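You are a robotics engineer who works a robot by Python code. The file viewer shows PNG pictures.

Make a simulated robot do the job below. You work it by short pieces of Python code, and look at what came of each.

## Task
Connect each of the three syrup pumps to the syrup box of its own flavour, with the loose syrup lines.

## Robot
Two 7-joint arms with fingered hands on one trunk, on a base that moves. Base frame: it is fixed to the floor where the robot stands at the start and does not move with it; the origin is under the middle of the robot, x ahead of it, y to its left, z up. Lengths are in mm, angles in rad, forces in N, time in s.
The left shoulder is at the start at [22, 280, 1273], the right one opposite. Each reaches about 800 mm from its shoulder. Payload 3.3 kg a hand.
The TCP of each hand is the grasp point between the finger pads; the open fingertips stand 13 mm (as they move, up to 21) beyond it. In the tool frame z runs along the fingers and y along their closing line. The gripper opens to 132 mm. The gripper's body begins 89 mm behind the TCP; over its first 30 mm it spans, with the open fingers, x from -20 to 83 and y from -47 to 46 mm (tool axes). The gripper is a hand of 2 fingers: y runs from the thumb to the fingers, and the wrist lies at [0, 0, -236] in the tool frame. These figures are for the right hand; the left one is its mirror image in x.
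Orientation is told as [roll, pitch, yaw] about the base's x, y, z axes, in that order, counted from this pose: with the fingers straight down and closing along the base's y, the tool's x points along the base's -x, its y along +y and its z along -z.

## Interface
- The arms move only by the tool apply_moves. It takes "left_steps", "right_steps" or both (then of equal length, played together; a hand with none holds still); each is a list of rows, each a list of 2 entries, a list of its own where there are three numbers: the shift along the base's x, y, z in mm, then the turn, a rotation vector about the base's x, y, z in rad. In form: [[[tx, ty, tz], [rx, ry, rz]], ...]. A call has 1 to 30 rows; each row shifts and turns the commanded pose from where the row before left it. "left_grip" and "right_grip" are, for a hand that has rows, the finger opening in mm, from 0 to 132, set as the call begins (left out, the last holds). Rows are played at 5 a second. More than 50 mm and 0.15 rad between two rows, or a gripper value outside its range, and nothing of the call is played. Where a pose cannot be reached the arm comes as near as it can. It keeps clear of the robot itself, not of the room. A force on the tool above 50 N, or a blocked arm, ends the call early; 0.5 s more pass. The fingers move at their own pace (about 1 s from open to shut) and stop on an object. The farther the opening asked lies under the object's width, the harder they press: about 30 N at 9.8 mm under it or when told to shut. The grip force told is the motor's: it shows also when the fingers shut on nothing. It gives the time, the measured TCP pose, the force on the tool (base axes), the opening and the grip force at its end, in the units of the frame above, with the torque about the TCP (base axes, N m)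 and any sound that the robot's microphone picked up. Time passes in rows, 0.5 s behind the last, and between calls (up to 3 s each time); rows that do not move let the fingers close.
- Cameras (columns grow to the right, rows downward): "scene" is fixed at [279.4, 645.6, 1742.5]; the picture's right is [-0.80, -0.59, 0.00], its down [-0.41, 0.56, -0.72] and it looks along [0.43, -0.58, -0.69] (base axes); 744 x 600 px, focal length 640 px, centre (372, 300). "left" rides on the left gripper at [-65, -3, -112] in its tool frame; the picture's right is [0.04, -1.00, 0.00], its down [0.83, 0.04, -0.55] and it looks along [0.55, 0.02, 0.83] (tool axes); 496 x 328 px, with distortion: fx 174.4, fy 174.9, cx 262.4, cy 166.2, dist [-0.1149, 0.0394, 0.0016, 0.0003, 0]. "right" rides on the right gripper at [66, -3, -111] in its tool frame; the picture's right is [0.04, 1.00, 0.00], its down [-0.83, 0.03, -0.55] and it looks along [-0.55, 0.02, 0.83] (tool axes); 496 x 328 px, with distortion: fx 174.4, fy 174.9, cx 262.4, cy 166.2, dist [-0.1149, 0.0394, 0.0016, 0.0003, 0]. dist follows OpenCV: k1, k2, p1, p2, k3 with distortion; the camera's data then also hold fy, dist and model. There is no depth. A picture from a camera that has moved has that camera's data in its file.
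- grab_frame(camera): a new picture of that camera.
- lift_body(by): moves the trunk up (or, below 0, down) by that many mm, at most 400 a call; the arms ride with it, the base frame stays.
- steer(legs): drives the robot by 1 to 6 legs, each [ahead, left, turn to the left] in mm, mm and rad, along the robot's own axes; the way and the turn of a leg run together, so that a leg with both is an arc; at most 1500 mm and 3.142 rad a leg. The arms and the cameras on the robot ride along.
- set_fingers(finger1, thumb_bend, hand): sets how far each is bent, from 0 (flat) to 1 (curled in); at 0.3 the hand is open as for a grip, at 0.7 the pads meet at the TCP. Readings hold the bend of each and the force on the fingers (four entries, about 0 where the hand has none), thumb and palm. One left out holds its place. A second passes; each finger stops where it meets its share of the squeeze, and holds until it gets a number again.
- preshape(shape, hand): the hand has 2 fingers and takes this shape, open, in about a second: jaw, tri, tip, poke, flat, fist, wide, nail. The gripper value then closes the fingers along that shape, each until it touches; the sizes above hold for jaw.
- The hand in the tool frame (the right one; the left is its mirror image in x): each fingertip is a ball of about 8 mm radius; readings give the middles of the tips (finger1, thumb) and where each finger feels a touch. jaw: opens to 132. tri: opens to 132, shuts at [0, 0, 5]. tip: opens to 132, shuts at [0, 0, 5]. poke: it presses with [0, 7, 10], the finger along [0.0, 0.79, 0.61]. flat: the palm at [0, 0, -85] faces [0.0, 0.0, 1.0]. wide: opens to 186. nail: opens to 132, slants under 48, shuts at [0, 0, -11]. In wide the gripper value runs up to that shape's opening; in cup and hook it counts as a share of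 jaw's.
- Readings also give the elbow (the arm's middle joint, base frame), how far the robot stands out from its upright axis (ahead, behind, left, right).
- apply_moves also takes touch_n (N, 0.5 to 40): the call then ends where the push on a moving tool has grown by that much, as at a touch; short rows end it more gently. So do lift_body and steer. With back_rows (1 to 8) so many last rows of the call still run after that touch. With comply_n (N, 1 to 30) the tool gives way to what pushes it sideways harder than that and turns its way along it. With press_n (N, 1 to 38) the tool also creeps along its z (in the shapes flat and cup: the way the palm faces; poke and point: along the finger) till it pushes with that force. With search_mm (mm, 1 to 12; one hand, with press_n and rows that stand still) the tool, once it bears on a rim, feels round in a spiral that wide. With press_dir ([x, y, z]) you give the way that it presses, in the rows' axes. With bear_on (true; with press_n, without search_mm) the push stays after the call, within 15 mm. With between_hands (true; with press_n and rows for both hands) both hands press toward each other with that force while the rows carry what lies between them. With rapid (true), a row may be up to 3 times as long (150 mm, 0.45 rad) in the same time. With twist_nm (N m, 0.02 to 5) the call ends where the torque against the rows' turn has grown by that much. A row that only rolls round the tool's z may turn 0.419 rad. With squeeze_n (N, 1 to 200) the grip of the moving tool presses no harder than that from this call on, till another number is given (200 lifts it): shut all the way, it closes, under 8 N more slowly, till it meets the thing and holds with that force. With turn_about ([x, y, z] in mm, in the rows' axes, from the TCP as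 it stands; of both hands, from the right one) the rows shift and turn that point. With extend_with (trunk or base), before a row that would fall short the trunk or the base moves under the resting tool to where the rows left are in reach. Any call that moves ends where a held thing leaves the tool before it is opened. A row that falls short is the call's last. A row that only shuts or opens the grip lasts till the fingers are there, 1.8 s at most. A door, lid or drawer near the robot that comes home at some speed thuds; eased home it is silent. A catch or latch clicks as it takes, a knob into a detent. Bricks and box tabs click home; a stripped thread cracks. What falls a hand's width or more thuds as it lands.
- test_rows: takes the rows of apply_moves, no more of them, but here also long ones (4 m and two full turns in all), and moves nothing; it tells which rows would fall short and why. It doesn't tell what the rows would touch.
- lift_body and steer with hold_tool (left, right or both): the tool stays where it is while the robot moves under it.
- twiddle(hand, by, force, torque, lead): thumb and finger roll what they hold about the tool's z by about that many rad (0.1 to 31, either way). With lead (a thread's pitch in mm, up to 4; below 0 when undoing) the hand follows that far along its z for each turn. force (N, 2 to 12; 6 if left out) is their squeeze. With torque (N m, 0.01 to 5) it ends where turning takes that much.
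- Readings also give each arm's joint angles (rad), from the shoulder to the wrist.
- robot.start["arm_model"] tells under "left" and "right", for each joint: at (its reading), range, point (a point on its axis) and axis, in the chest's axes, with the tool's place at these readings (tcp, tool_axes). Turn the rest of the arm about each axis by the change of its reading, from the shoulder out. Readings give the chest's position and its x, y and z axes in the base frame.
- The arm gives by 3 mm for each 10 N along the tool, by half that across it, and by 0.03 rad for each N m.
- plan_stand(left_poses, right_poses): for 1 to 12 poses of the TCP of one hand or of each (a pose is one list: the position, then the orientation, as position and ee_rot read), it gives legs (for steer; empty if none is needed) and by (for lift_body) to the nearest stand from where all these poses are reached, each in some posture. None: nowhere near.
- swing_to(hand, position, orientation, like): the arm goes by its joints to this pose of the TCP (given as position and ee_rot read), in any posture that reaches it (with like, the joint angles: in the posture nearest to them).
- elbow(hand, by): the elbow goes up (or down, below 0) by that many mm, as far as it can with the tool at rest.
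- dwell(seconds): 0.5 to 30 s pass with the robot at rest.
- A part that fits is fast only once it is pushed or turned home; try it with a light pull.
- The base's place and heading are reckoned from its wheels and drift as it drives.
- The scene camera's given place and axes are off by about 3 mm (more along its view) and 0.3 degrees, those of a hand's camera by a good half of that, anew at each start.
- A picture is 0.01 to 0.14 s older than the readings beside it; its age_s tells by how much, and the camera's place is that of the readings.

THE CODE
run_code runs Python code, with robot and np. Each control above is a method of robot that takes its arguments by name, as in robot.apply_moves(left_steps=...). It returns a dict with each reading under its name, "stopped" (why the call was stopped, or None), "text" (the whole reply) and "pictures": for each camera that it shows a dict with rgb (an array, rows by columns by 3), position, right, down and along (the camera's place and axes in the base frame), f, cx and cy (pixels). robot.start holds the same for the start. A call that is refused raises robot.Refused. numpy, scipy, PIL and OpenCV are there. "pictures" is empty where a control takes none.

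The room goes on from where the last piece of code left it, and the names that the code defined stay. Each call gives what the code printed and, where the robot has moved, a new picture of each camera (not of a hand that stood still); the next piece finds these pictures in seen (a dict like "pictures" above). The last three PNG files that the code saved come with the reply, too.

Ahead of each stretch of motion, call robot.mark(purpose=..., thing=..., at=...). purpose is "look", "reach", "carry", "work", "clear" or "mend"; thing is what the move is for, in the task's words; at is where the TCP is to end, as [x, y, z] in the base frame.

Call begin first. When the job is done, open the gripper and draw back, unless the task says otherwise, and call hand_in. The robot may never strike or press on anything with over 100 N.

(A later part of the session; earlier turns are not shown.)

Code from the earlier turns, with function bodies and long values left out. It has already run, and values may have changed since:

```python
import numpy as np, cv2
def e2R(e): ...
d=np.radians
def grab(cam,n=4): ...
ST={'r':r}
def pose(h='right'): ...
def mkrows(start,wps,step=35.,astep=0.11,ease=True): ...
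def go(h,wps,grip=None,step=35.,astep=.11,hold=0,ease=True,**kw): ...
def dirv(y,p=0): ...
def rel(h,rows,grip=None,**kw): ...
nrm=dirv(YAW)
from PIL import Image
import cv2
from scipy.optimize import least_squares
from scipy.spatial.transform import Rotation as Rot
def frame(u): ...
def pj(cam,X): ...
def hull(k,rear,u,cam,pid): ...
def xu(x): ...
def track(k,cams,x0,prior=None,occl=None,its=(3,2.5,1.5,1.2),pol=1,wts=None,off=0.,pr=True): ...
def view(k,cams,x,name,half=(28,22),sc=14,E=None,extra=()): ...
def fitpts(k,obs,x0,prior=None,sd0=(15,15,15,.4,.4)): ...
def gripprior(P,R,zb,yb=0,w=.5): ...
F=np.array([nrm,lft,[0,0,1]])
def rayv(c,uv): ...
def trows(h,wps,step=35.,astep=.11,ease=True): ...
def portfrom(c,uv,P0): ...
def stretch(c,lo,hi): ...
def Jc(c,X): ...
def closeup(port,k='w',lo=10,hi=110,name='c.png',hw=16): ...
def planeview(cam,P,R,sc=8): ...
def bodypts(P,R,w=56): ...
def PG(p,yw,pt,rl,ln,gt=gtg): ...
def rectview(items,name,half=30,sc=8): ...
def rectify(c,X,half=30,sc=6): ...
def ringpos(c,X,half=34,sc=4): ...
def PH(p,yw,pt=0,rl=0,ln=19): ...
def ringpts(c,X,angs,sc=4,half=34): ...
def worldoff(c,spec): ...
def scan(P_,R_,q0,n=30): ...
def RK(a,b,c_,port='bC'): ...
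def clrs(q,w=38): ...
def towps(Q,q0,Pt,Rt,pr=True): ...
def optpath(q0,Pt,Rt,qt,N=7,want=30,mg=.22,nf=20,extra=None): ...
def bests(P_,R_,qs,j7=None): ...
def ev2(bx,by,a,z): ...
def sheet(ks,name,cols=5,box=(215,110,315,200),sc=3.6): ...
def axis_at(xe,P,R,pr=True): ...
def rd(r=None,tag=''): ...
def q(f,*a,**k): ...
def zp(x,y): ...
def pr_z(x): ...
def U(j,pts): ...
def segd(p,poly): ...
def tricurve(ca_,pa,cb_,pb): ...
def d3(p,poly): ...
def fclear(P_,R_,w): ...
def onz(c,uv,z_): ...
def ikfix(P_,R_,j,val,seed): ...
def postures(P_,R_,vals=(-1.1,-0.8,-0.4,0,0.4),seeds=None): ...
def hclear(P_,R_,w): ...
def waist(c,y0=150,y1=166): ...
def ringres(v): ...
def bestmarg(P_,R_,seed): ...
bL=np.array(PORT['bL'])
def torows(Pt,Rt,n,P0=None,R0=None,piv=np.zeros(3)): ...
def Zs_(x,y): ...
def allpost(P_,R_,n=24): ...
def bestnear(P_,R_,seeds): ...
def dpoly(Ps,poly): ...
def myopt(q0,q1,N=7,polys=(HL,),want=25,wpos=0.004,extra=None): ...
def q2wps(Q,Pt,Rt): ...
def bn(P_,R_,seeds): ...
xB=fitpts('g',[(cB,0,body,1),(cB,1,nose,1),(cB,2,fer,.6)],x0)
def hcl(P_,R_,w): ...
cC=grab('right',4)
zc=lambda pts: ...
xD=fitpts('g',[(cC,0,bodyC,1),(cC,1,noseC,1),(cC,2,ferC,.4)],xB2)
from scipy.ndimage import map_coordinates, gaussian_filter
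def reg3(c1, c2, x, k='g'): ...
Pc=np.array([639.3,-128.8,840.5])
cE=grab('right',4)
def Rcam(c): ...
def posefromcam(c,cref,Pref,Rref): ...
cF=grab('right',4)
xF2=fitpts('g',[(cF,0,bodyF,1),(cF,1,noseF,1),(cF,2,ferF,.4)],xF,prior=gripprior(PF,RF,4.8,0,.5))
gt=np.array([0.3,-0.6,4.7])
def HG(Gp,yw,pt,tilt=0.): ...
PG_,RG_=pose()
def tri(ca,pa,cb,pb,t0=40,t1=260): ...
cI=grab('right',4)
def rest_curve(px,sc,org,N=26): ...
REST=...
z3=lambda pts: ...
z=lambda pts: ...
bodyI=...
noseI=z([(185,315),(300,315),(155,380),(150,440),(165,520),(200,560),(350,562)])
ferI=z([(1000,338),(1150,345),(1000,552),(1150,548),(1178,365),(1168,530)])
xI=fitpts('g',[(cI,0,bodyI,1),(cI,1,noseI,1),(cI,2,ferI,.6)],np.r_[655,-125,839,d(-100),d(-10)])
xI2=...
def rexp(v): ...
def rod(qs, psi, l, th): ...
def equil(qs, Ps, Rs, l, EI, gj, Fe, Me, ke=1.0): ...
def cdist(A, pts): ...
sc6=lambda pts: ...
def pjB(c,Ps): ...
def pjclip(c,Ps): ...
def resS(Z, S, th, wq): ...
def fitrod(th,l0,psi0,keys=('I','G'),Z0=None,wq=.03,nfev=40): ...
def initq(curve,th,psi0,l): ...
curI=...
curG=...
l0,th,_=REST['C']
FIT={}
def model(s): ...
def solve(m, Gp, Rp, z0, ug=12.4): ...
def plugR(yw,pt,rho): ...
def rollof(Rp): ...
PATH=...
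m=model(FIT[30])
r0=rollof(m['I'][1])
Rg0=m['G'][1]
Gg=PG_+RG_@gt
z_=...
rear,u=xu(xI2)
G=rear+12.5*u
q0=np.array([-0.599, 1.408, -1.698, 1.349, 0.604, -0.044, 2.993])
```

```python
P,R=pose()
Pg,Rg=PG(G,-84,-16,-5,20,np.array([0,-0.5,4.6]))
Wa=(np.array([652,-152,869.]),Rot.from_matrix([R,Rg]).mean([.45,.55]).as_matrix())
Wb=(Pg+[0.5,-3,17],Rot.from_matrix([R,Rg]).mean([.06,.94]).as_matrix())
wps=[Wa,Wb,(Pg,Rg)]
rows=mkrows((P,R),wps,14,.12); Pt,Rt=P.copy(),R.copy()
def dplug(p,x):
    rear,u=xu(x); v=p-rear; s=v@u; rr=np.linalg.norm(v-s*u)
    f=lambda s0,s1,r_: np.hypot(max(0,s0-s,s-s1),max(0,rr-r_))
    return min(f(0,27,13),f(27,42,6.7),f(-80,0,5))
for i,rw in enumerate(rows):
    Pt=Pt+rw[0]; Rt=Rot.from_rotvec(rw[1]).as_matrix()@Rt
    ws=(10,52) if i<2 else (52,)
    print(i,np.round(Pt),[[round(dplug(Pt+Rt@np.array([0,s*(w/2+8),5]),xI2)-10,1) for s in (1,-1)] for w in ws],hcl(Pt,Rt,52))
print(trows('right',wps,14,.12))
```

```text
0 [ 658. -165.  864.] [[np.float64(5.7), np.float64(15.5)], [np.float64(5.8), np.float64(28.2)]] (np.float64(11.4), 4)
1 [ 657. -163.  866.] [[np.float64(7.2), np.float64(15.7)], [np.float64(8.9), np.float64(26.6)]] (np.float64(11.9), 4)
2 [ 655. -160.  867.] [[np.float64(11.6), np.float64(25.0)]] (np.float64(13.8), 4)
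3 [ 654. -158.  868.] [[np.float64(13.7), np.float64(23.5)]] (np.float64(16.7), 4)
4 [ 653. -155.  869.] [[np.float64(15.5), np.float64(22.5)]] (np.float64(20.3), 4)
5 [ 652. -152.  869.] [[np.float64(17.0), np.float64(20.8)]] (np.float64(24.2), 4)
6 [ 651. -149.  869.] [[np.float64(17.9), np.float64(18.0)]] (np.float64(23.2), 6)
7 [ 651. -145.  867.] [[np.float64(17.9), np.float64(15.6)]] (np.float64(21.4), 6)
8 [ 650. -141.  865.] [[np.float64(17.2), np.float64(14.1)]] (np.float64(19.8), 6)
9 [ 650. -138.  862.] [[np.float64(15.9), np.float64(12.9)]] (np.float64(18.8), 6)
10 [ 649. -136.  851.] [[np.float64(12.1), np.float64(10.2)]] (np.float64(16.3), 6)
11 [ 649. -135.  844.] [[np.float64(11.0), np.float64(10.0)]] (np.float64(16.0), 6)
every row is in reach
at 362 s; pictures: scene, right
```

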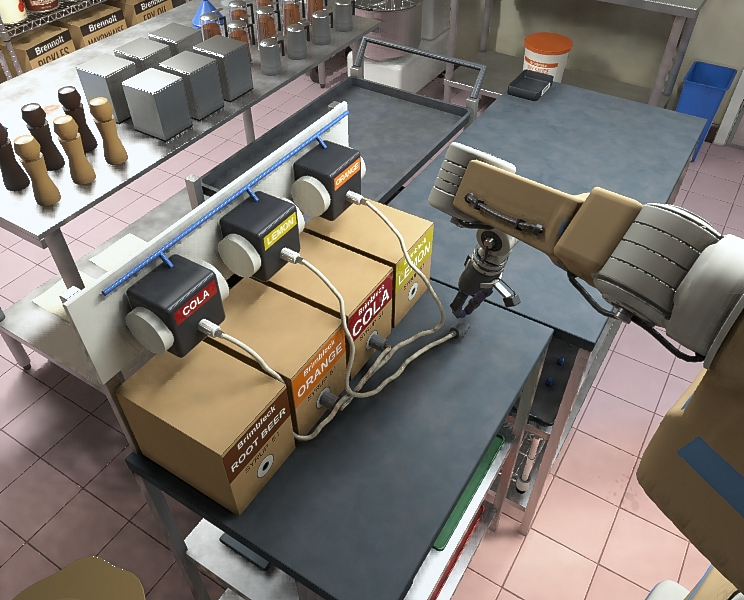

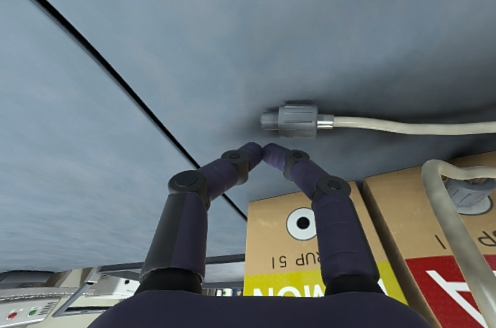

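```python
robot.mark(purpose='mend',thing='grey plug of the lemon syrup line',at=[float(v) for v in Pg])
r=go('right',wps,grip=46,step=14,astep=.12,hold=1)
cJ=grab('right',4); P,R=pose()
def campose(c):
    Rc=Rcam(c)@Rcam(cC).T; Rn=Rot.from_matrix(Rc).as_matrix()@RC0
    return np.array(c['position'])-Rn@CAMOFF,Rn
RC0=e2R([0.054,-0.133,-1.52]); CAMOFF=RC0.T@(np.array(cC['position'])-Pc)
PJ,RJ=campose(cJ); print(PJ,P,np.degrees(Rot.from_matrix(RJ@R.T).as_rotvec()))
xJ,E=track('g',[cJ],xI2,prior=lambda x:[(x[2]-xI2[2])/2.0],pol=1,its=(3,2,1.5,1.2,1.0))
axis_at(xJ,PJ,RJ); axis_at(xI2,PJ,RJ)
view('g',[cJ],xJ,'a.png',half=(55,40),sc=12,E=E)
```

```text
t 364.8 stopped: None
  position [648.0, -134.4, 844.2];  ee_rot [0.076, -0.072, -1.499];  contact_force [0.4, 0.7, 0.1];  wrist_torque [-0.05, -0.01, -0.01];  width 45.3;  gripper_force 0.0;  fingertips [[0.4, 30.7, 6.4], [0.8, -32.0, 5.0]];  finger forces [0.1, 0.0, 0.0, 0.0, 0.0, 0.0];  bend [0.56, 0.56];  joint angles [-0.731, 1.353, -1.623, 1.246, 0.724, -0.019, 2.998];
[ 650.05 -135.21  844.95] [ 648.  -134.4  844.2] [-0.06 -0.09  0.15]
rear [ 652.6 -124.7  842.7] yaw,pitch [-96.5 -19.5] sd [0.25 0.47 0.79] [0.55 0.89] n [19] rms 0.26
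u=11.1 axis in tool [0.43 0.91 5.98] ut [-0.9  -0.21  0.39]
u=12.5 axis in tool [ 0.74 -1.48  5.63] ut [-0.92 -0.17  0.34]
at 365 s; pictures: scene, right, a.png
```

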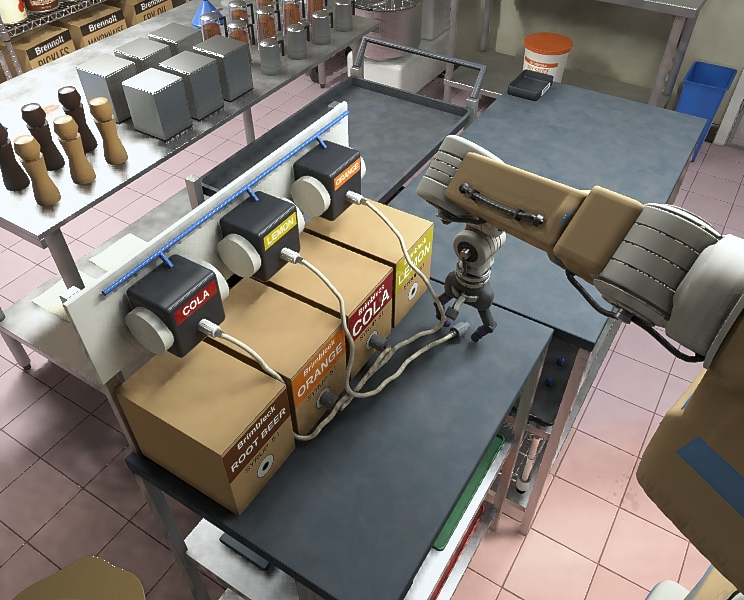

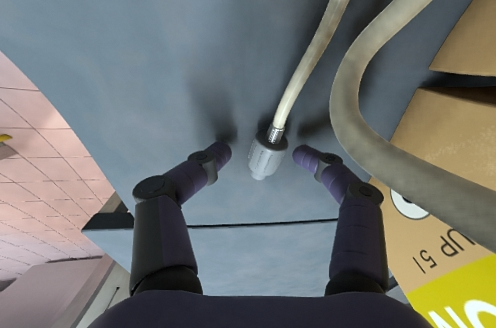

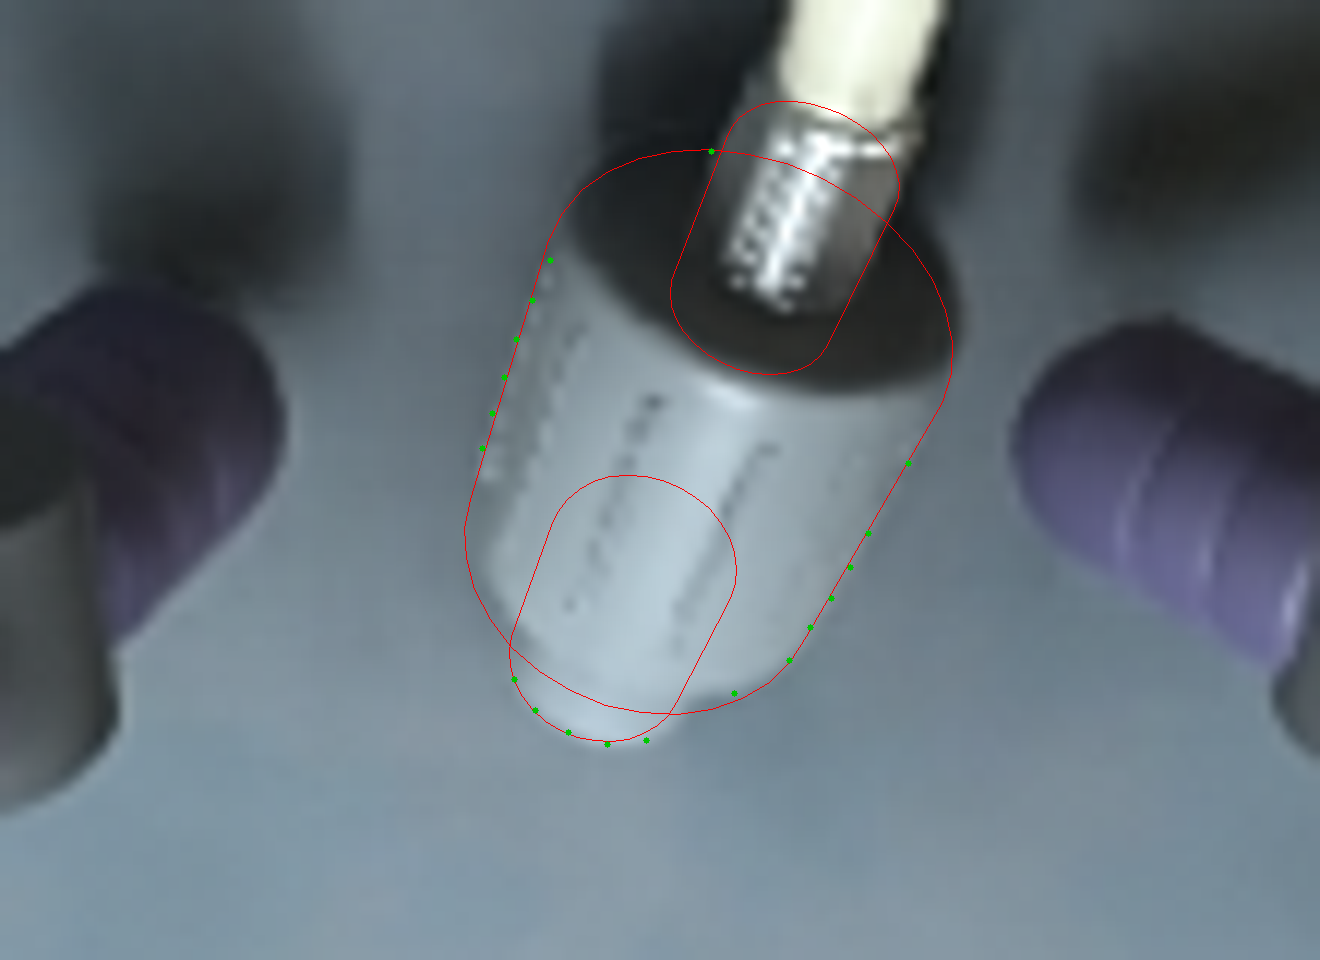

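```python
cK=grab('right',6)
def crop(c,box,sc,gam=.7):
    a=np.clip(c['rgb'].astype(float)/255,0,1)**gam
    return np.array(Image.fromarray((a*255).astype(np.uint8)).crop(box).resize(((box[2]-box[0])*sc,(box[3]-box[1])*sc),Image.BICUBIC))
box=(238,114,298,188)
Image.fromarray(np.hstack([crop(cC,box,13),crop(cK,box,13)])).save('a.png')
```

```text
at 365 s; pictures: a.png
```

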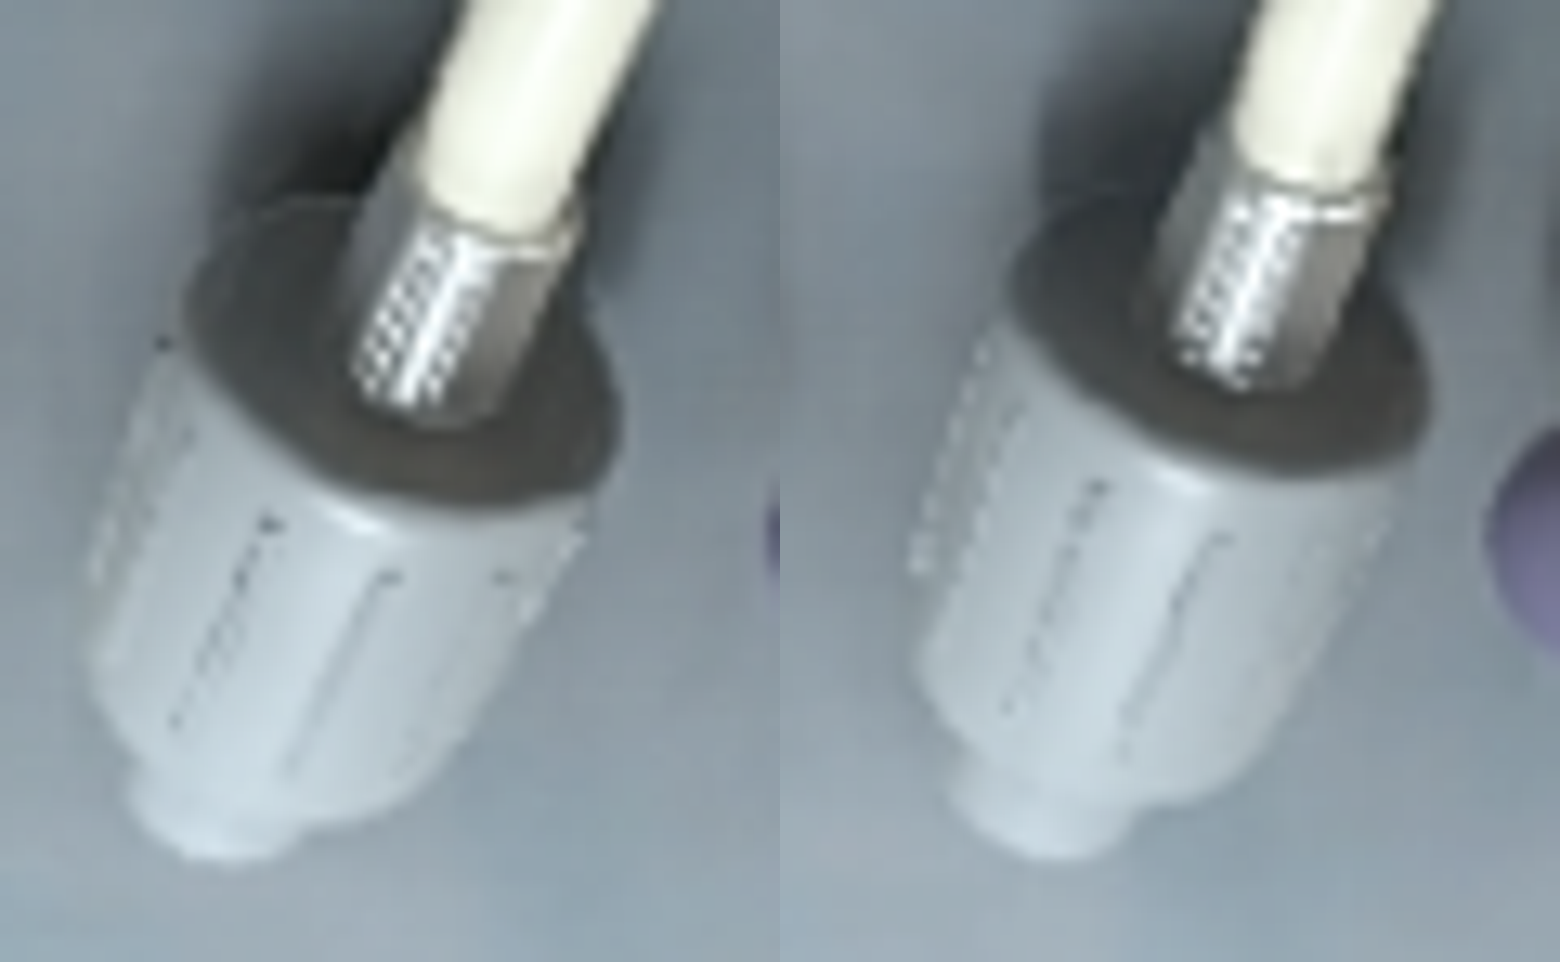

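```python
def circ(x,s,r_):
    rear,u=xu(x); ex,ey,ez=frame(u); an=np.linspace(0,2*np.pi,48,endpoint=False); return rear+s*u+r_*(np.cos(an)[:,None]*ey+np.sin(an)[:,None]*ez)
def rimprior(c,pts,s,r_,w=1.,extra=None):
    def f(x):
        h=pj(c,circ(x,s,r_)).astype(np.float32); o=[w*cv2.pointPolygonTest(h,(float(p[0]),float(p[1])),True)/.3 for p in pts]
        return o+(list(extra(x)) if extra else [])
    return f
zl=lambda pts:np.array(pts,float)/13-.5+[238,114]; zr=lambda pts:(np.array(pts,float)-[780,0])/13-.5+[238,114]
oC=[(cC,0,zl([(186,290),(215,232),(280,198),(330,195),(597,325),(620,400),(612,465),(520,630),(465,730),(420,790),(370,820),(120,740),(88,665),(110,500),(150,375)]),1),(cC,1,zl([(128,795),(150,835),(200,858),(245,860),(290,843)]),1),(cC,2,zl([(405,145),(350,255),(578,240),(520,365)]),.4)]
rC=zl([(195,335),(240,405),(300,463),(380,500),(470,515),(550,505)])
oK=[(cK,0,zr([(1010,275),(1040,225),(1100,197),(1405,295),(1430,370),(1425,435),(1335,605),(1280,705),(1235,775),(1180,803),(940,725),(912,660),(935,480),(975,355)]),1),(cK,1,zr([(952,795),(978,835),(1025,858),(1070,860),(1115,843)]),1),(cK,2,zr([(1222,120),(1165,230),(1390,200),(1335,335)]),.4)]
rK=zr([(1018,318),(1065,378),(1130,430),(1210,465),(1290,480),(1370,470)])
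PC_,RC_=campose(cC); PK,RK=campose(cK)
x1=fitpts('g',oC,xD,prior=rimprior(cC,rC,0.2,12.2)); axis_at(x1,PC_,RC_)
xK=fitpts('g',oK,xI2+[2,0,0,0,0],prior=rimprior(cK,rK,0.2,12.2)); axis_at(xK,PK,RK)
print('front edge height',[x[2]+27*np.sin(x[4])-12.6*np.cos(x[4]) for x in (x1,xK,xI,xB)])
view('g',[cK],xK,'a.png',half=(55,40),sc=12,extra=[circ(xK,.2,12.2)])
```

```text
rear [ 641.2 -116.7  836.6] yaw,pitch [-101.   -10.3] sd [0.1 0.4 0.5 0.4 0.4] res px [ 0.  -0.1  0.1  0.5  0.1  0.5 -0.1 -0.2 -0.3 -0.4 -0.9 -0.8  0.  -0.4 -0.5  0.3 -0.   0.4  0.5  0.2  0.3  0.  -0.3 -0.4  0.  -0.  -0.1 -0.   0.  -0.2]
u=12.6 axis in tool [ 0.75 -0.76  6.12] ut [-0.92 -0.25  0.29]
rear [ 654.4 -123.6  837.7] yaw,pitch [-98.8 -10.5] sd [0.2 0.6 0.9 0.4 0.5] res px [ 0.1  0.4  0.6 -0.6  0.4 -0.   0.1  0.3 -0.2 -0.7 -1.1 -0.2 -0.5 -0.6  0.5  0.2  0.2  0.3 -0.2  0.3 -0.1 -0.2 -0.4  0.1 -0.  -0.1 -0.1  0.1 -0.5]
u=11.6 axis in tool [0.83 1.86 9.51] ut [-0.94 -0.24  0.23]
front edge height [np.float64(819.3360839690789), np.float64(820.3629414720721), np.float64(823.3629632032106), np.float64(821.5871780406485)]
at 365 s; pictures: a.png
```

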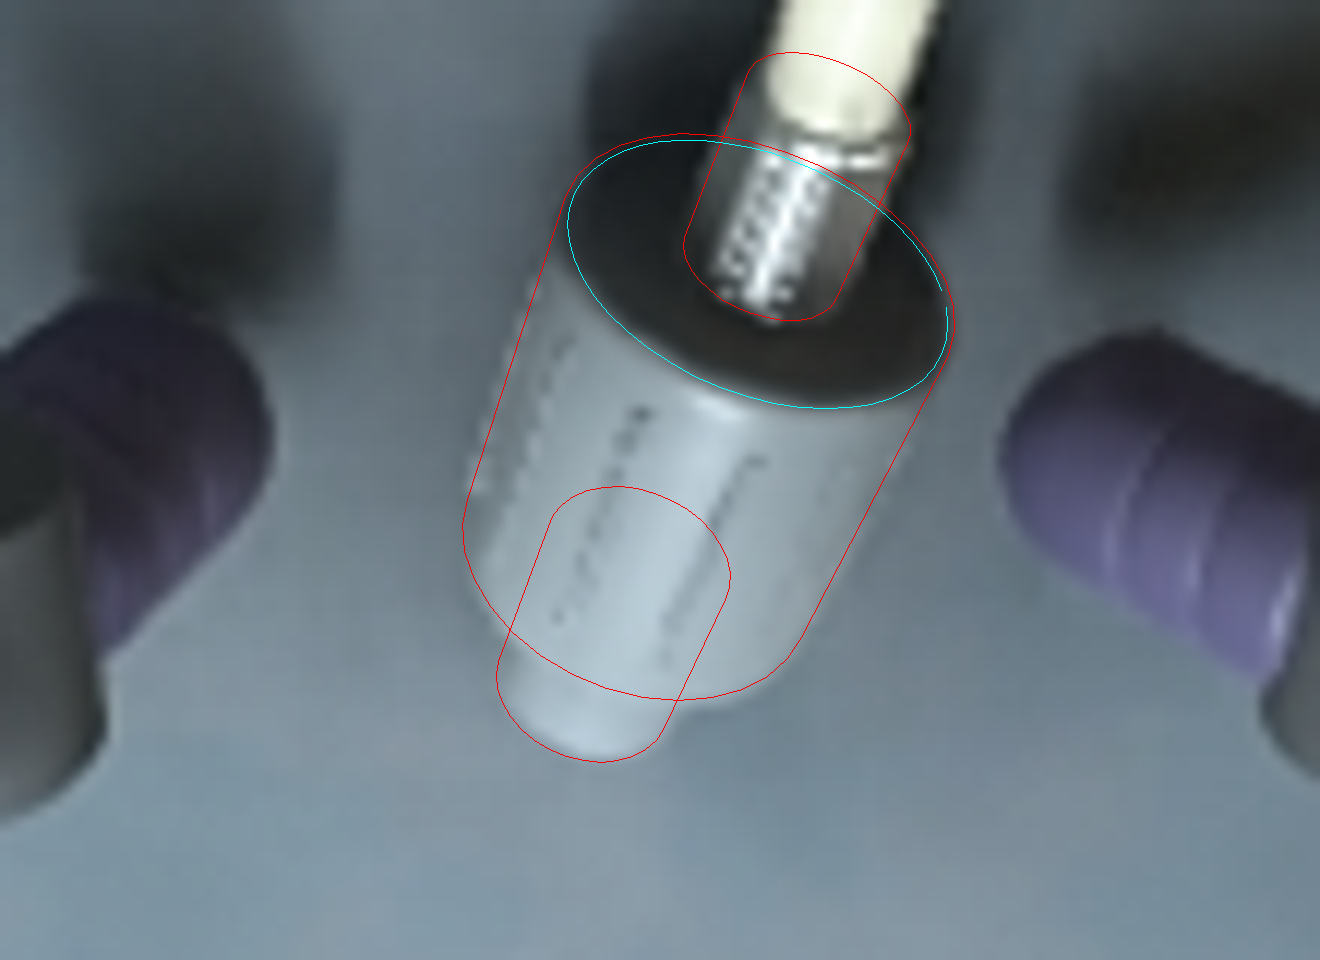

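```python
def reg6(c1,c2,x,x2):
    rear,u=xu(x); ex,ey,ez=frame(u); L=[]
    o=np.array(c1['position'])
    for s in np.arange(0.5,27,0.7):
        for a in np.linspace(0,2*np.pi,110,endpoint=False):
            n=np.cos(a)*ey+np.sin(a)*ez; p=rear+s*u+12.6*n
            if n@(o-p)>0: L.append([s,12.6*np.cos(a),12.6*np.sin(a)])
    for rr in np.arange(7,14.1,0.7):
        for a in np.linspace(0,2*np.pi,90,endpoint=False):
            if np.sin(a)>-.3: L.append([0,rr*np.cos(a),rr*np.sin(a)])
    for s in np.arange(0.5,27,0.7):
        for sg in (1,-1):
            for rr in (13,13.7,14.4): L.append([s,sg*rr,1.2])
    for a in np.linspace(0,np.pi,40):
        for rr in (5.3,6,6.7,7.5,8.2): L.append([42,rr*np.cos(a),rr*np.sin(a)])
    L=np.array(L)
    g1=gaussian_filter(c1['rgb'].astype(float).mean(2),.7); g2=gaussian_filter(c2['rgb'].astype(float).mean(2),.7)
    def W_(x,ro=0): 
        rear,u=xu(x); return rear+L@(np.column_stack(frame(u))@rexp(np.array([ro,0,0]))).T
    uv=pj(c1,W_(x)); I1=map_coordinates(g1,[uv[:,1],uv[:,0]],order=3)
    sc=np.array([1,1,1,.03,.03])
    def res(y):
        uv=pj(c2,W_(x2+y[:5]*sc,y[5]*.05)); return (map_coordinates(g2,[uv[:,1],uv[:,0]],order=3)*(1+y[6]/100)+y[7]-I1)/4
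    s=least_squares(res,np.zeros(8)+.01,loss='soft_l1',jac=lambda y:np.column_stack([(res(y+.05*e)-res(y-.05*e))/.1 for e in np.eye(8)]))
    xx=x2+s.x[:5]*sc; print(np.round(xx[:3],1),np.round(np.degrees(xx[3:]),1),'roll',round(np.degrees(s.x[5]*.05),1),'rms',round(np.sqrt(np.mean(s.fun**2))*4,1)); return xx
for xa in (x1,xD):
    axis_at(xa,PC_,RC_); xx=reg6(cC,cK,xa,xK+(xa-x1)); axis_at(xx,PK,RK)
# two views with a free shift between them
def shifted(c,t):
    c=dict(c); c['position']=np.array(c['position'])+t; return c
oI=[(0,bodyI,1),(1,noseI,1),(2,ferI,.6)]
def res2(y):
    x=xK+y[:5]*[1,1,1,.03,.03]; r=[]; ci=shifted(cI,y[5:8])
    for c,pid,pts,w in oK+[(ci,)+o for o in oI]:
        h=hull('g',*xu(x),c,pid); r+=[w*cv2.pointPolygonTest(h,(float(p[0]),float(p[1])),True)/.3 for p in pts]
    return np.r_[r,rimprior(cK,rK,.2,12.2,.5)(x),y[5:8]/1.8]
s=least_squares(res2,np.zeros(8)+.01,loss='soft_l1',jac=lambda y:np.column_stack([(res2(y+.1*e)-res2(y-.1*e))/.2 for e in np.eye(8)]))
x2v=xK+s.x[:5]*[1,1,1,.03,.03]; print(x2v[:3],np.degrees(x2v[3:]),s.x[5:]); axis_at(x2v,PK,RK)
```

```text
u=12.6 axis in tool [ 0.75 -0.76  6.12] ut [-0.92 -0.25  0.29]
[ 654.6 -124.2  836.7] [-99.1 -10.2] roll 1.6 rms 5.1
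u=11.0 axis in tool [ 0.92  2.11 10.31] ut [-0.94 -0.25  0.23]
u=13.4 axis in tool [ 0.18 -1.12  4.19] ut [-0.91 -0.23  0.35]
[ 654.  -124.   839.4] [-97.6 -13.4] roll 1.7 rms 5.1
u=11.2 axis in tool [0.76 1.91 8.31] ut [-0.93 -0.22  0.28]
[ 654.12 -123.48  838.27] [-98.16 -11.18] [ 2.97 -0.57 -2.76]
u=11.7 axis in tool [0.82 1.77 9.08] ut [-0.94 -0.23  0.25]
at 365 s; pictures: none, as the robot has not moved
```

```python
P,R=pose(); rear,u=xu(x2v)
ez_=frame(u)[2]
sh=-ez_*2.6+u*0.6+frame(u)[1]*3.5
Rn=Rot.from_rotvec(-R[:,1]*d(4)).as_matrix()@R
print(Rn.T@u, R.T@u)
piv=np.array([0,0,4.7]); Pn=P+R@piv+sh-Rn@piv
print(hcl(Pn,Rn,40),bestnear(Pn,Rn,[np.array(ST['r']['right_joint angles'])]))
rows=torows(Pn,Rn,2,piv=piv)
print(robot.test_rows(right_steps=[[list(map(float,a)),list(map(float,b))] for a,b in rows])['text'][:200])
```

```text
[-0.92 -0.23  0.31] [-0.94 -0.23  0.25]
(np.float64(8.6), 6) (array([-0.82,  1.41, -1.41,  1.34,  0.54, -0.03,  2.94]), np.float64(0.057954821813384516))
every row is in reach
right fingertips at the last pose, as now bent (base frame): [[683.0, -132.0, 838.0], [621.0, -137.0, 833.0]]
at 365 s; pictures: scene
```

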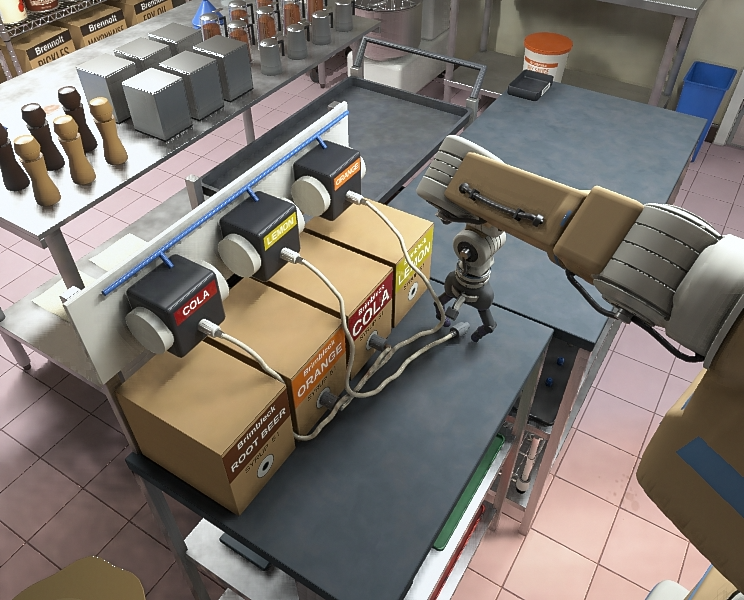

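```python
Rn2=Rot.from_rotvec(-u*d(2)).as_matrix()@Rn; print(np.degrees(np.arcsin(Rn[2,1])),np.degrees(np.arcsin(Rn2[2,1])))
assert Rn2[2,1]<Rn[2,1]
Pn=P+R@piv+sh-Rn2@piv; print(hcl(Pn,Rn2,40))
r=rel('right',torows(Pn,Rn2,2,piv=piv)+[([0,0,0],[0,0,0])],grip=38,touch_n=5)
cM=grab('right',6); PM,RM=campose(cM); print(PM)
xa=xD; xx=reg6(cC,cM,xa,np.r_[654,-124,839.4,d(-97.6),d(-13.4)]); axis_at(xx,PM,RM); xM=xx
Image.fromarray(np.hstack([crop(cE,(228,114,298,188),11),crop(cM,(228,114,298,188),11)])).save('a.png')
xx=reg6(cC,cE,xa,xa+[2,0,0,0,0]); axis_at(xx,*campose(cE))
```

```text
4.343175620898954 2.429634029177658
(np.float64(8.5), 6)
t 365.9 stopped: None
  position [652.1, -134.4, 841.2];  ee_rot [0.05, -0.129, -1.492];  contact_force [0.4, -0.2, 0.0];  wrist_torque [0.01, -0.02, 0.02];  width 39.1;  gripper_force 0.1;  fingertips [[-0.2, 26.7, 5.5], [0.3, -28.2, 4.9]];  finger forces [0.0, 0.0, 0.0, 0.0, 0.0, 0.0];  bend [0.58, 0.58];  joint angles [-0.677, 1.386, -1.611, 1.265, 0.604, 0.017, 2.993];
[ 652.84 -134.71  841.4 ]
[ 651.5 -123.9  839. ] [-96.8 -13.6] roll -1.6 rms 3.8
u=11.2 axis in tool [ 0.82 -2.86  4.88] ut [-0.92 -0.21  0.35]
[ 643.1 -118.6  838.8] [-99.5 -13.5] roll -0.2 rms 3.6
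u=10.8 axis in tool [ 0.81 -0.77  6.08] ut [-0.91 -0.23  0.34]
at 366 s; pictures: scene, right, a.png
```

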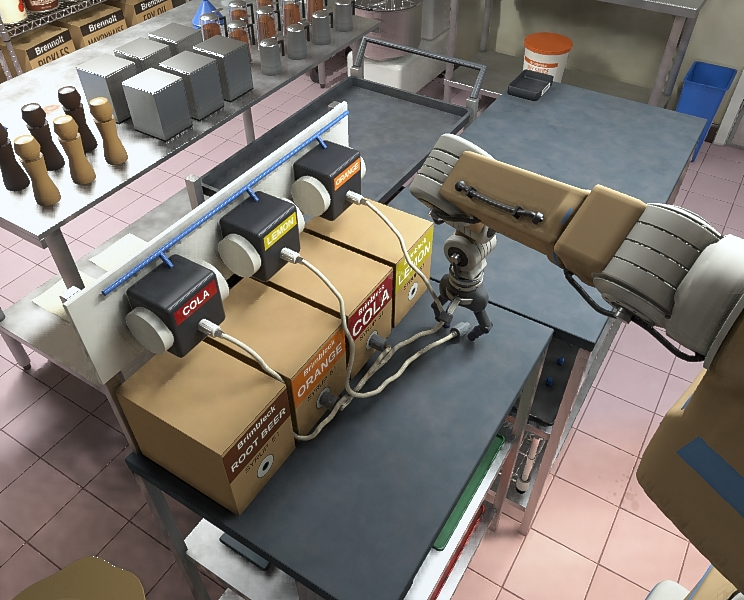

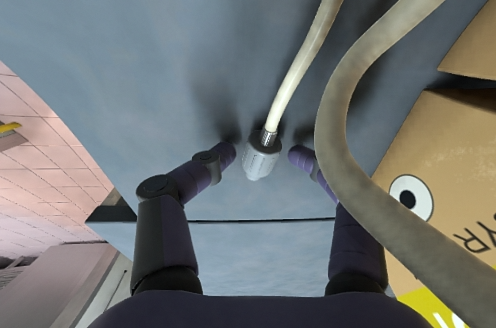

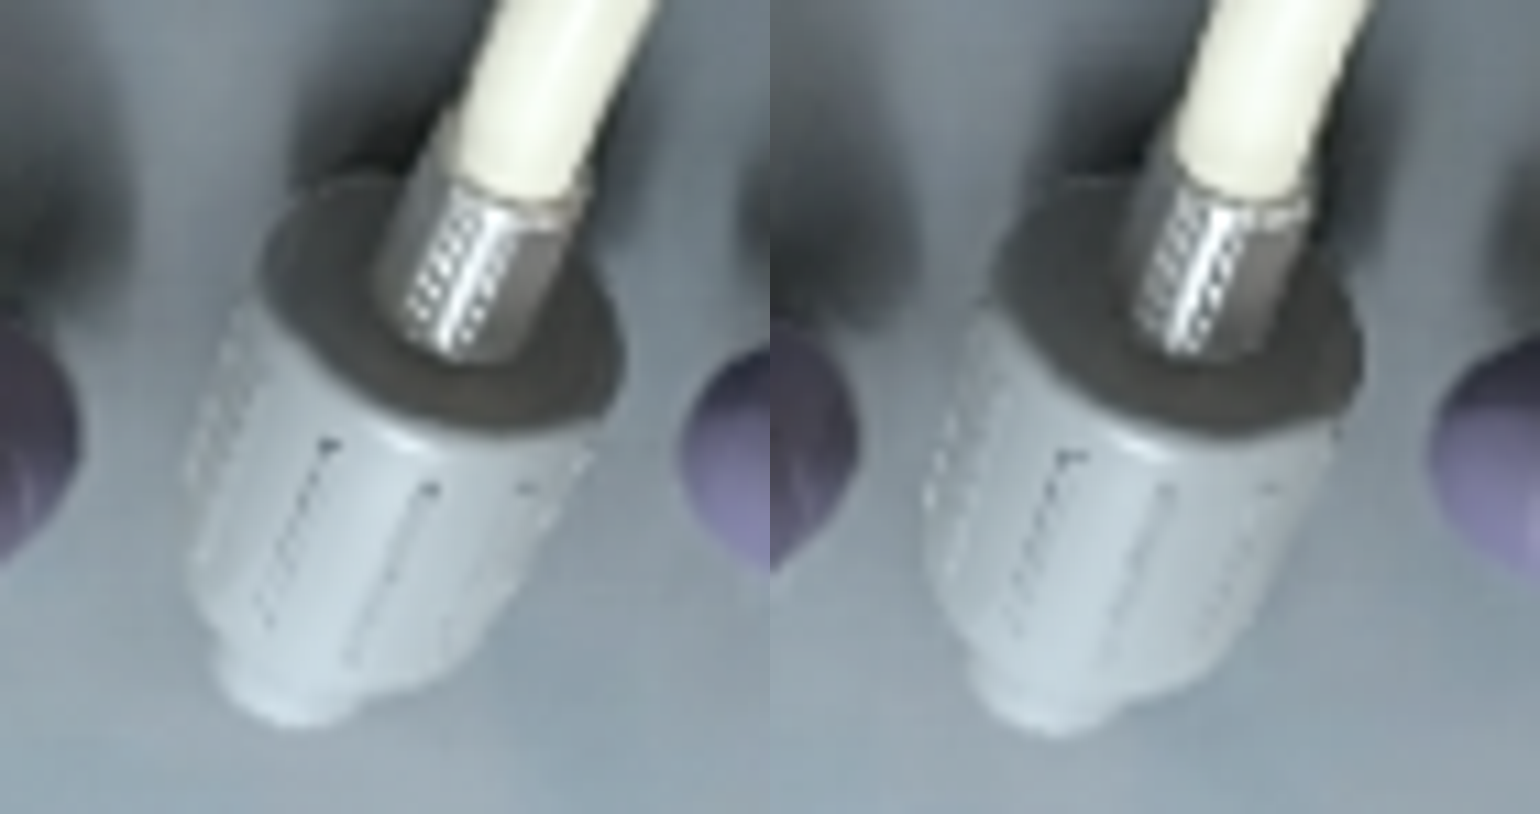

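```python
r=rel('right',[([0,0,0],[0,0,0])]*3,grip=0,squeeze_n=26)
rd()
cN=grab('right',6); PN,RN=campose(cN)
Image.fromarray(np.hstack([crop(cF,(228,114,298,188),11),crop(cN,(228,114,298,188),11)])).save('a.png')
PF_,RF_=campose(cF); axis_at(xF2,PF_,RF_)
x0=np.r_[PN+RN@(RF_.T@(xF2[:3]-PF_)),xM[3]+d(3),xM[4]]
xN=reg6(cF,cN,xF2,x0); sN,gN,utN=axis_at(xN,PN,RN)
```

```text
t 367.5 stopped: None
  position [652.1, -134.3, 841.1];  ee_rot [0.048, -0.129, -1.492];  contact_force [0.7, 0.2, -0.6];  wrist_torque [0.01, -0.02, -0.01];  width 23.2;  gripper_force 25.8;  fingertips [[-0.2, 16.8, 4.7], [-0.8, -17.4, 3.5]];  touch [[0.9, 12.7, 4.2], [-1.3, -12.2, 3.8]];  finger forces [22.7, 0.0, 0.0, 0.0, 22.5, 0.0];  bend [0.65, 0.63];  joint angles [-0.677, 1.386, -1.613, 1.265, 0.604, 0.017, 2.993];
 t=367.5 P=[652.1, -134.3, 841.1] w=23.2 gf=25.8 ff=[22.7, 22.5] F=[0.7, 0.2, -0.6] tips=[[-0.2, 16.8, 4.7], [-0.8, -17.4, 3.5]] touch=[[0.9, 12.7, 4.2], [-1.3, -12.2, 3.8]] delta (array([-1.6,  0.8]), array([ 3.6, -1.3]))
u=12.4 axis in tool [ 0.52 -2.19  4.7 ] ut [-0.92 -0.17  0.35]
[ 651.7 -120.9  843.3] [-94.  -15.2] roll 0.2 rms 5.1
u=15.3 axis in tool [-0.57 -2.37  2.02] ut [-0.91 -0.16  0.38]
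at 368 s; pictures: scene, right, a.png
```

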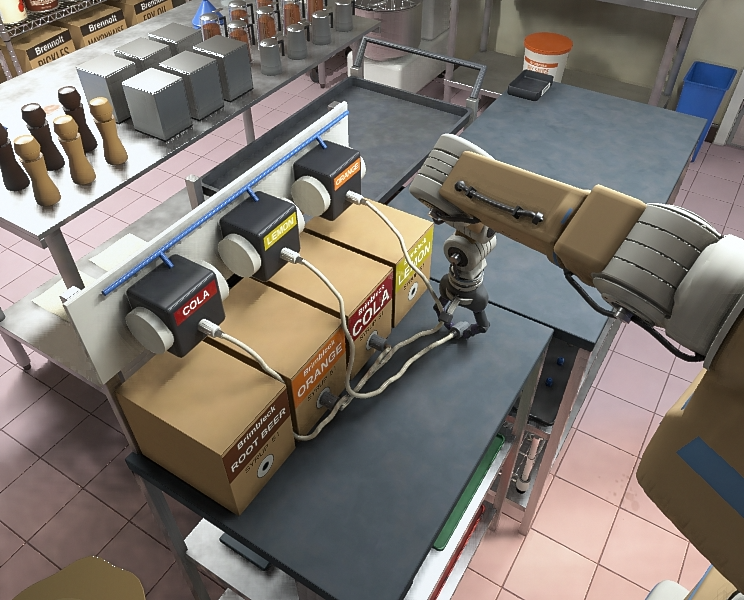

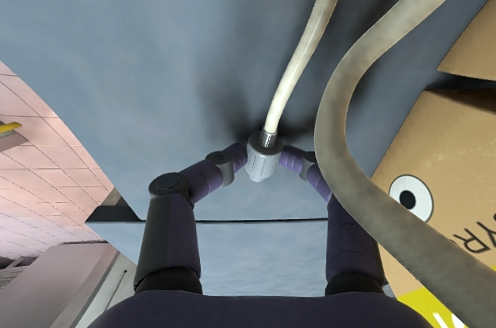

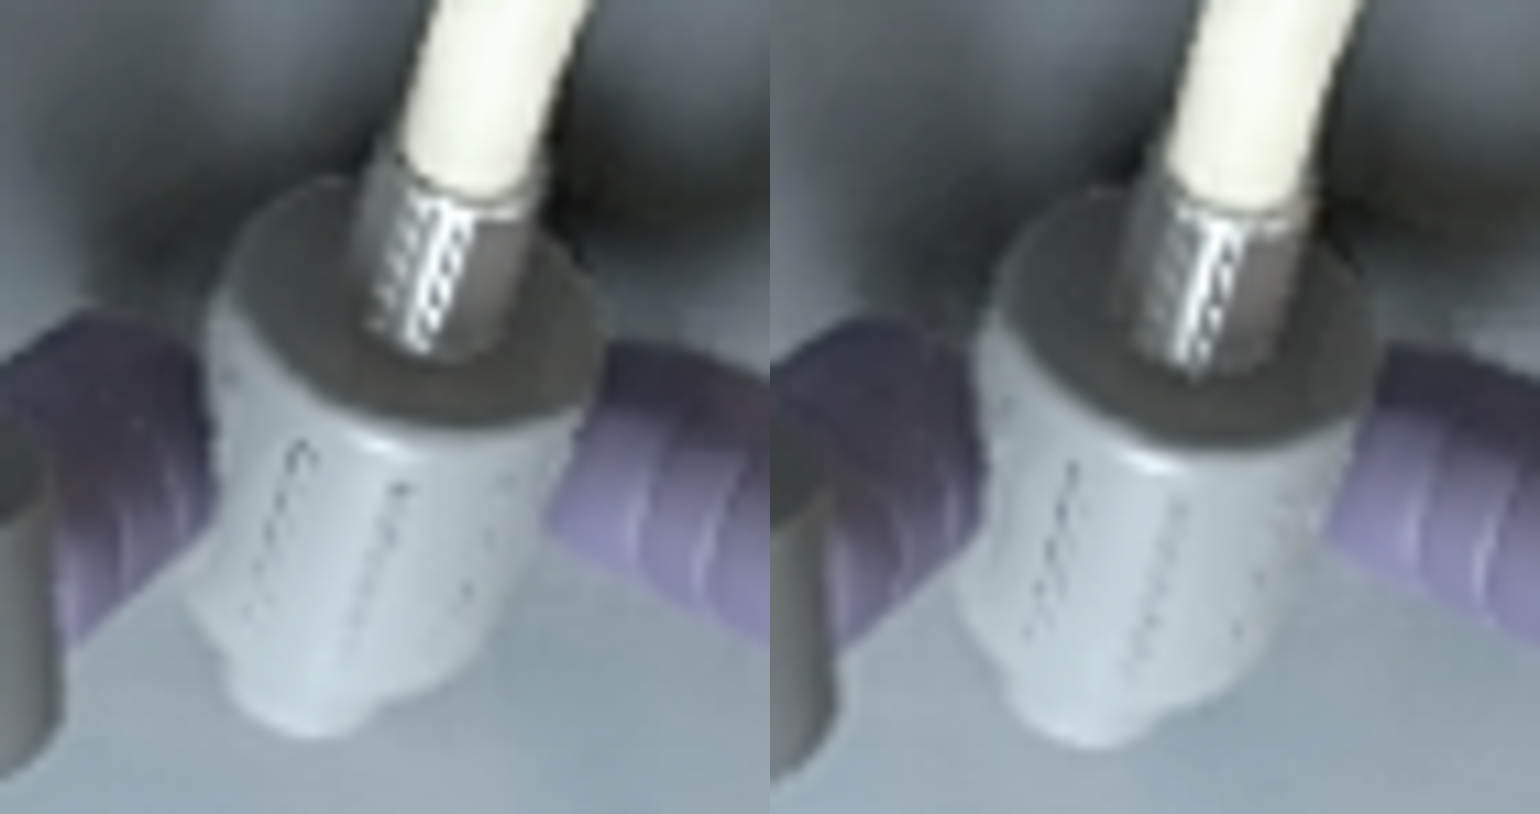

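```python
z=lambda pts:(np.array(pts,float)-[770,0])/11-.5+[228,114]
bodyN=z([(977,365),(992,280),(1035,218),(1100,186),(1355,270),(1381,335),(1372,410),(1310,560),(1268,665),(1220,700),(1175,712),(957,600),(972,640)])
noseN=z([(1005,690),(1030,728),(1085,750),(1135,738),(1160,718)])
ferN=z([(1152,155),(1125,245),(1315,190),(1288,310)])
x0=np.r_[PN+RN@(RF_.T@(xF2[:3]-PF_)),xM[3]+d(3),xM[4]]
xN=fitpts('g',[(cN,0,bodyN,1),(cN,1,noseN,1),(cN,2,ferN,.4)],x0); axis_at(xN,PN,RN)
xN2=fitpts('g',[(cN,0,bodyN,1),(cN,1,noseN,1),(cN,2,ferN,.4)],xN,prior=gripprior(PN,RN,4.2,-2,.5)); sN,gN,utN=axis_at(xN2,PN,RN)
def holec(c,guess=None,rad=None):
    uv=pj(c,[bL if guess is None else guess])[0]; g=c['rgb'].astype(float).mean(2)
    dist=np.linalg.norm(np.array(c['position'])-bL); rad=rad or 174*13/dist
    Y,X=np.mgrid[:g.shape[0],:g.shape[1]]
    for it in range(4):
        mk=(X-uv[0])**2+(Y-uv[1])**2<rad**2; lo,hi=np.percentile(g[mk],5),np.percentile(g[mk],85)
        w=np.clip((hi*.75+lo*.25-g)/((hi-lo)*.5),0,1)*mk; uv=np.array([(w*X).sum(),(w*Y).sum()])/w.sum()
    return uv
A_=[];b_=[]
for nm in ('cA','cG','cI','cM'):
    c=globals()[nm]; uv=holec(c); pp=portfrom(c,uv,bL); print(nm,np.round(uv,1),np.round(F@(pp-bL),1))
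    dv=np.ravel(rayv(c,[uv])); dv/=np.linalg.norm(dv); Mx=np.eye(3)-np.outer(dv,dv); A_.append(Mx); b_.append(Mx@np.array(c['position']))
print('triangulated',F@(np.linalg.lstsq(np.vstack(A_),np.concatenate(b_),rcond=None)[0]-bL))
r=robot.grab_frame(camera='right'); print(r.keys(), r['pictures']['right'].keys())
view('g',[cN],xN2,'a.png',half=(55,40),sc=12)
```

```text
rear [ 651.6 -122.   842. ] yaw,pitch [-93.  -14.2] sd [0.1 0.4 0.7 0.3 0.7] res px [-0.1 -0.   0.1 -0.  -0.3  0.2  0.2 -0.  -0.6 -0.2  0.2  0.3 -0.2 -0.1 -0.1  0.   0.2 -0.   0.1 -0.1  0.  -0.3]
u=13.8 axis in tool [-0.33 -2.11  2.7 ] ut [-0.92 -0.14  0.36]
rear [ 651.7 -122.4  841.2] yaw,pitch [-93.1 -13.7] sd [0.2 0.4 0.7 0.3 0.7] res px [-0.2 -0.2  0.1 -0.1 -0.3  0.1  0.  -0.1 -0.6 -0.3  0.1  0.2 -0.3 -0.1 -0.1  0.1  0.3  0.   0.1 -0.1  0.  -0.3  0.  -0. ]
u=13.3 axis in tool [-0.15 -2.01  3.14] ut [-0.93 -0.14  0.35]
cA [404.7 213.3] [0.  3.3 1.5]
cG [302.7 222.6] [0.  0.9 0.2]
cI [302.7 222.6] [0.  1.  0.2]
cM [404.9 201.8] [-0.  -1.2  0.5]
triangulated [-0.83  1.31  1.06]
dict_keys(['stopped', 'text', 'taken', 'pictures']) dict_keys(['position', 'right', 'down', 'along', 'f', 'cx', 'cy', 'fy', 'dist', 'model', 'age_s', 'rgb'])
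at 368 s; pictures: a.png
```

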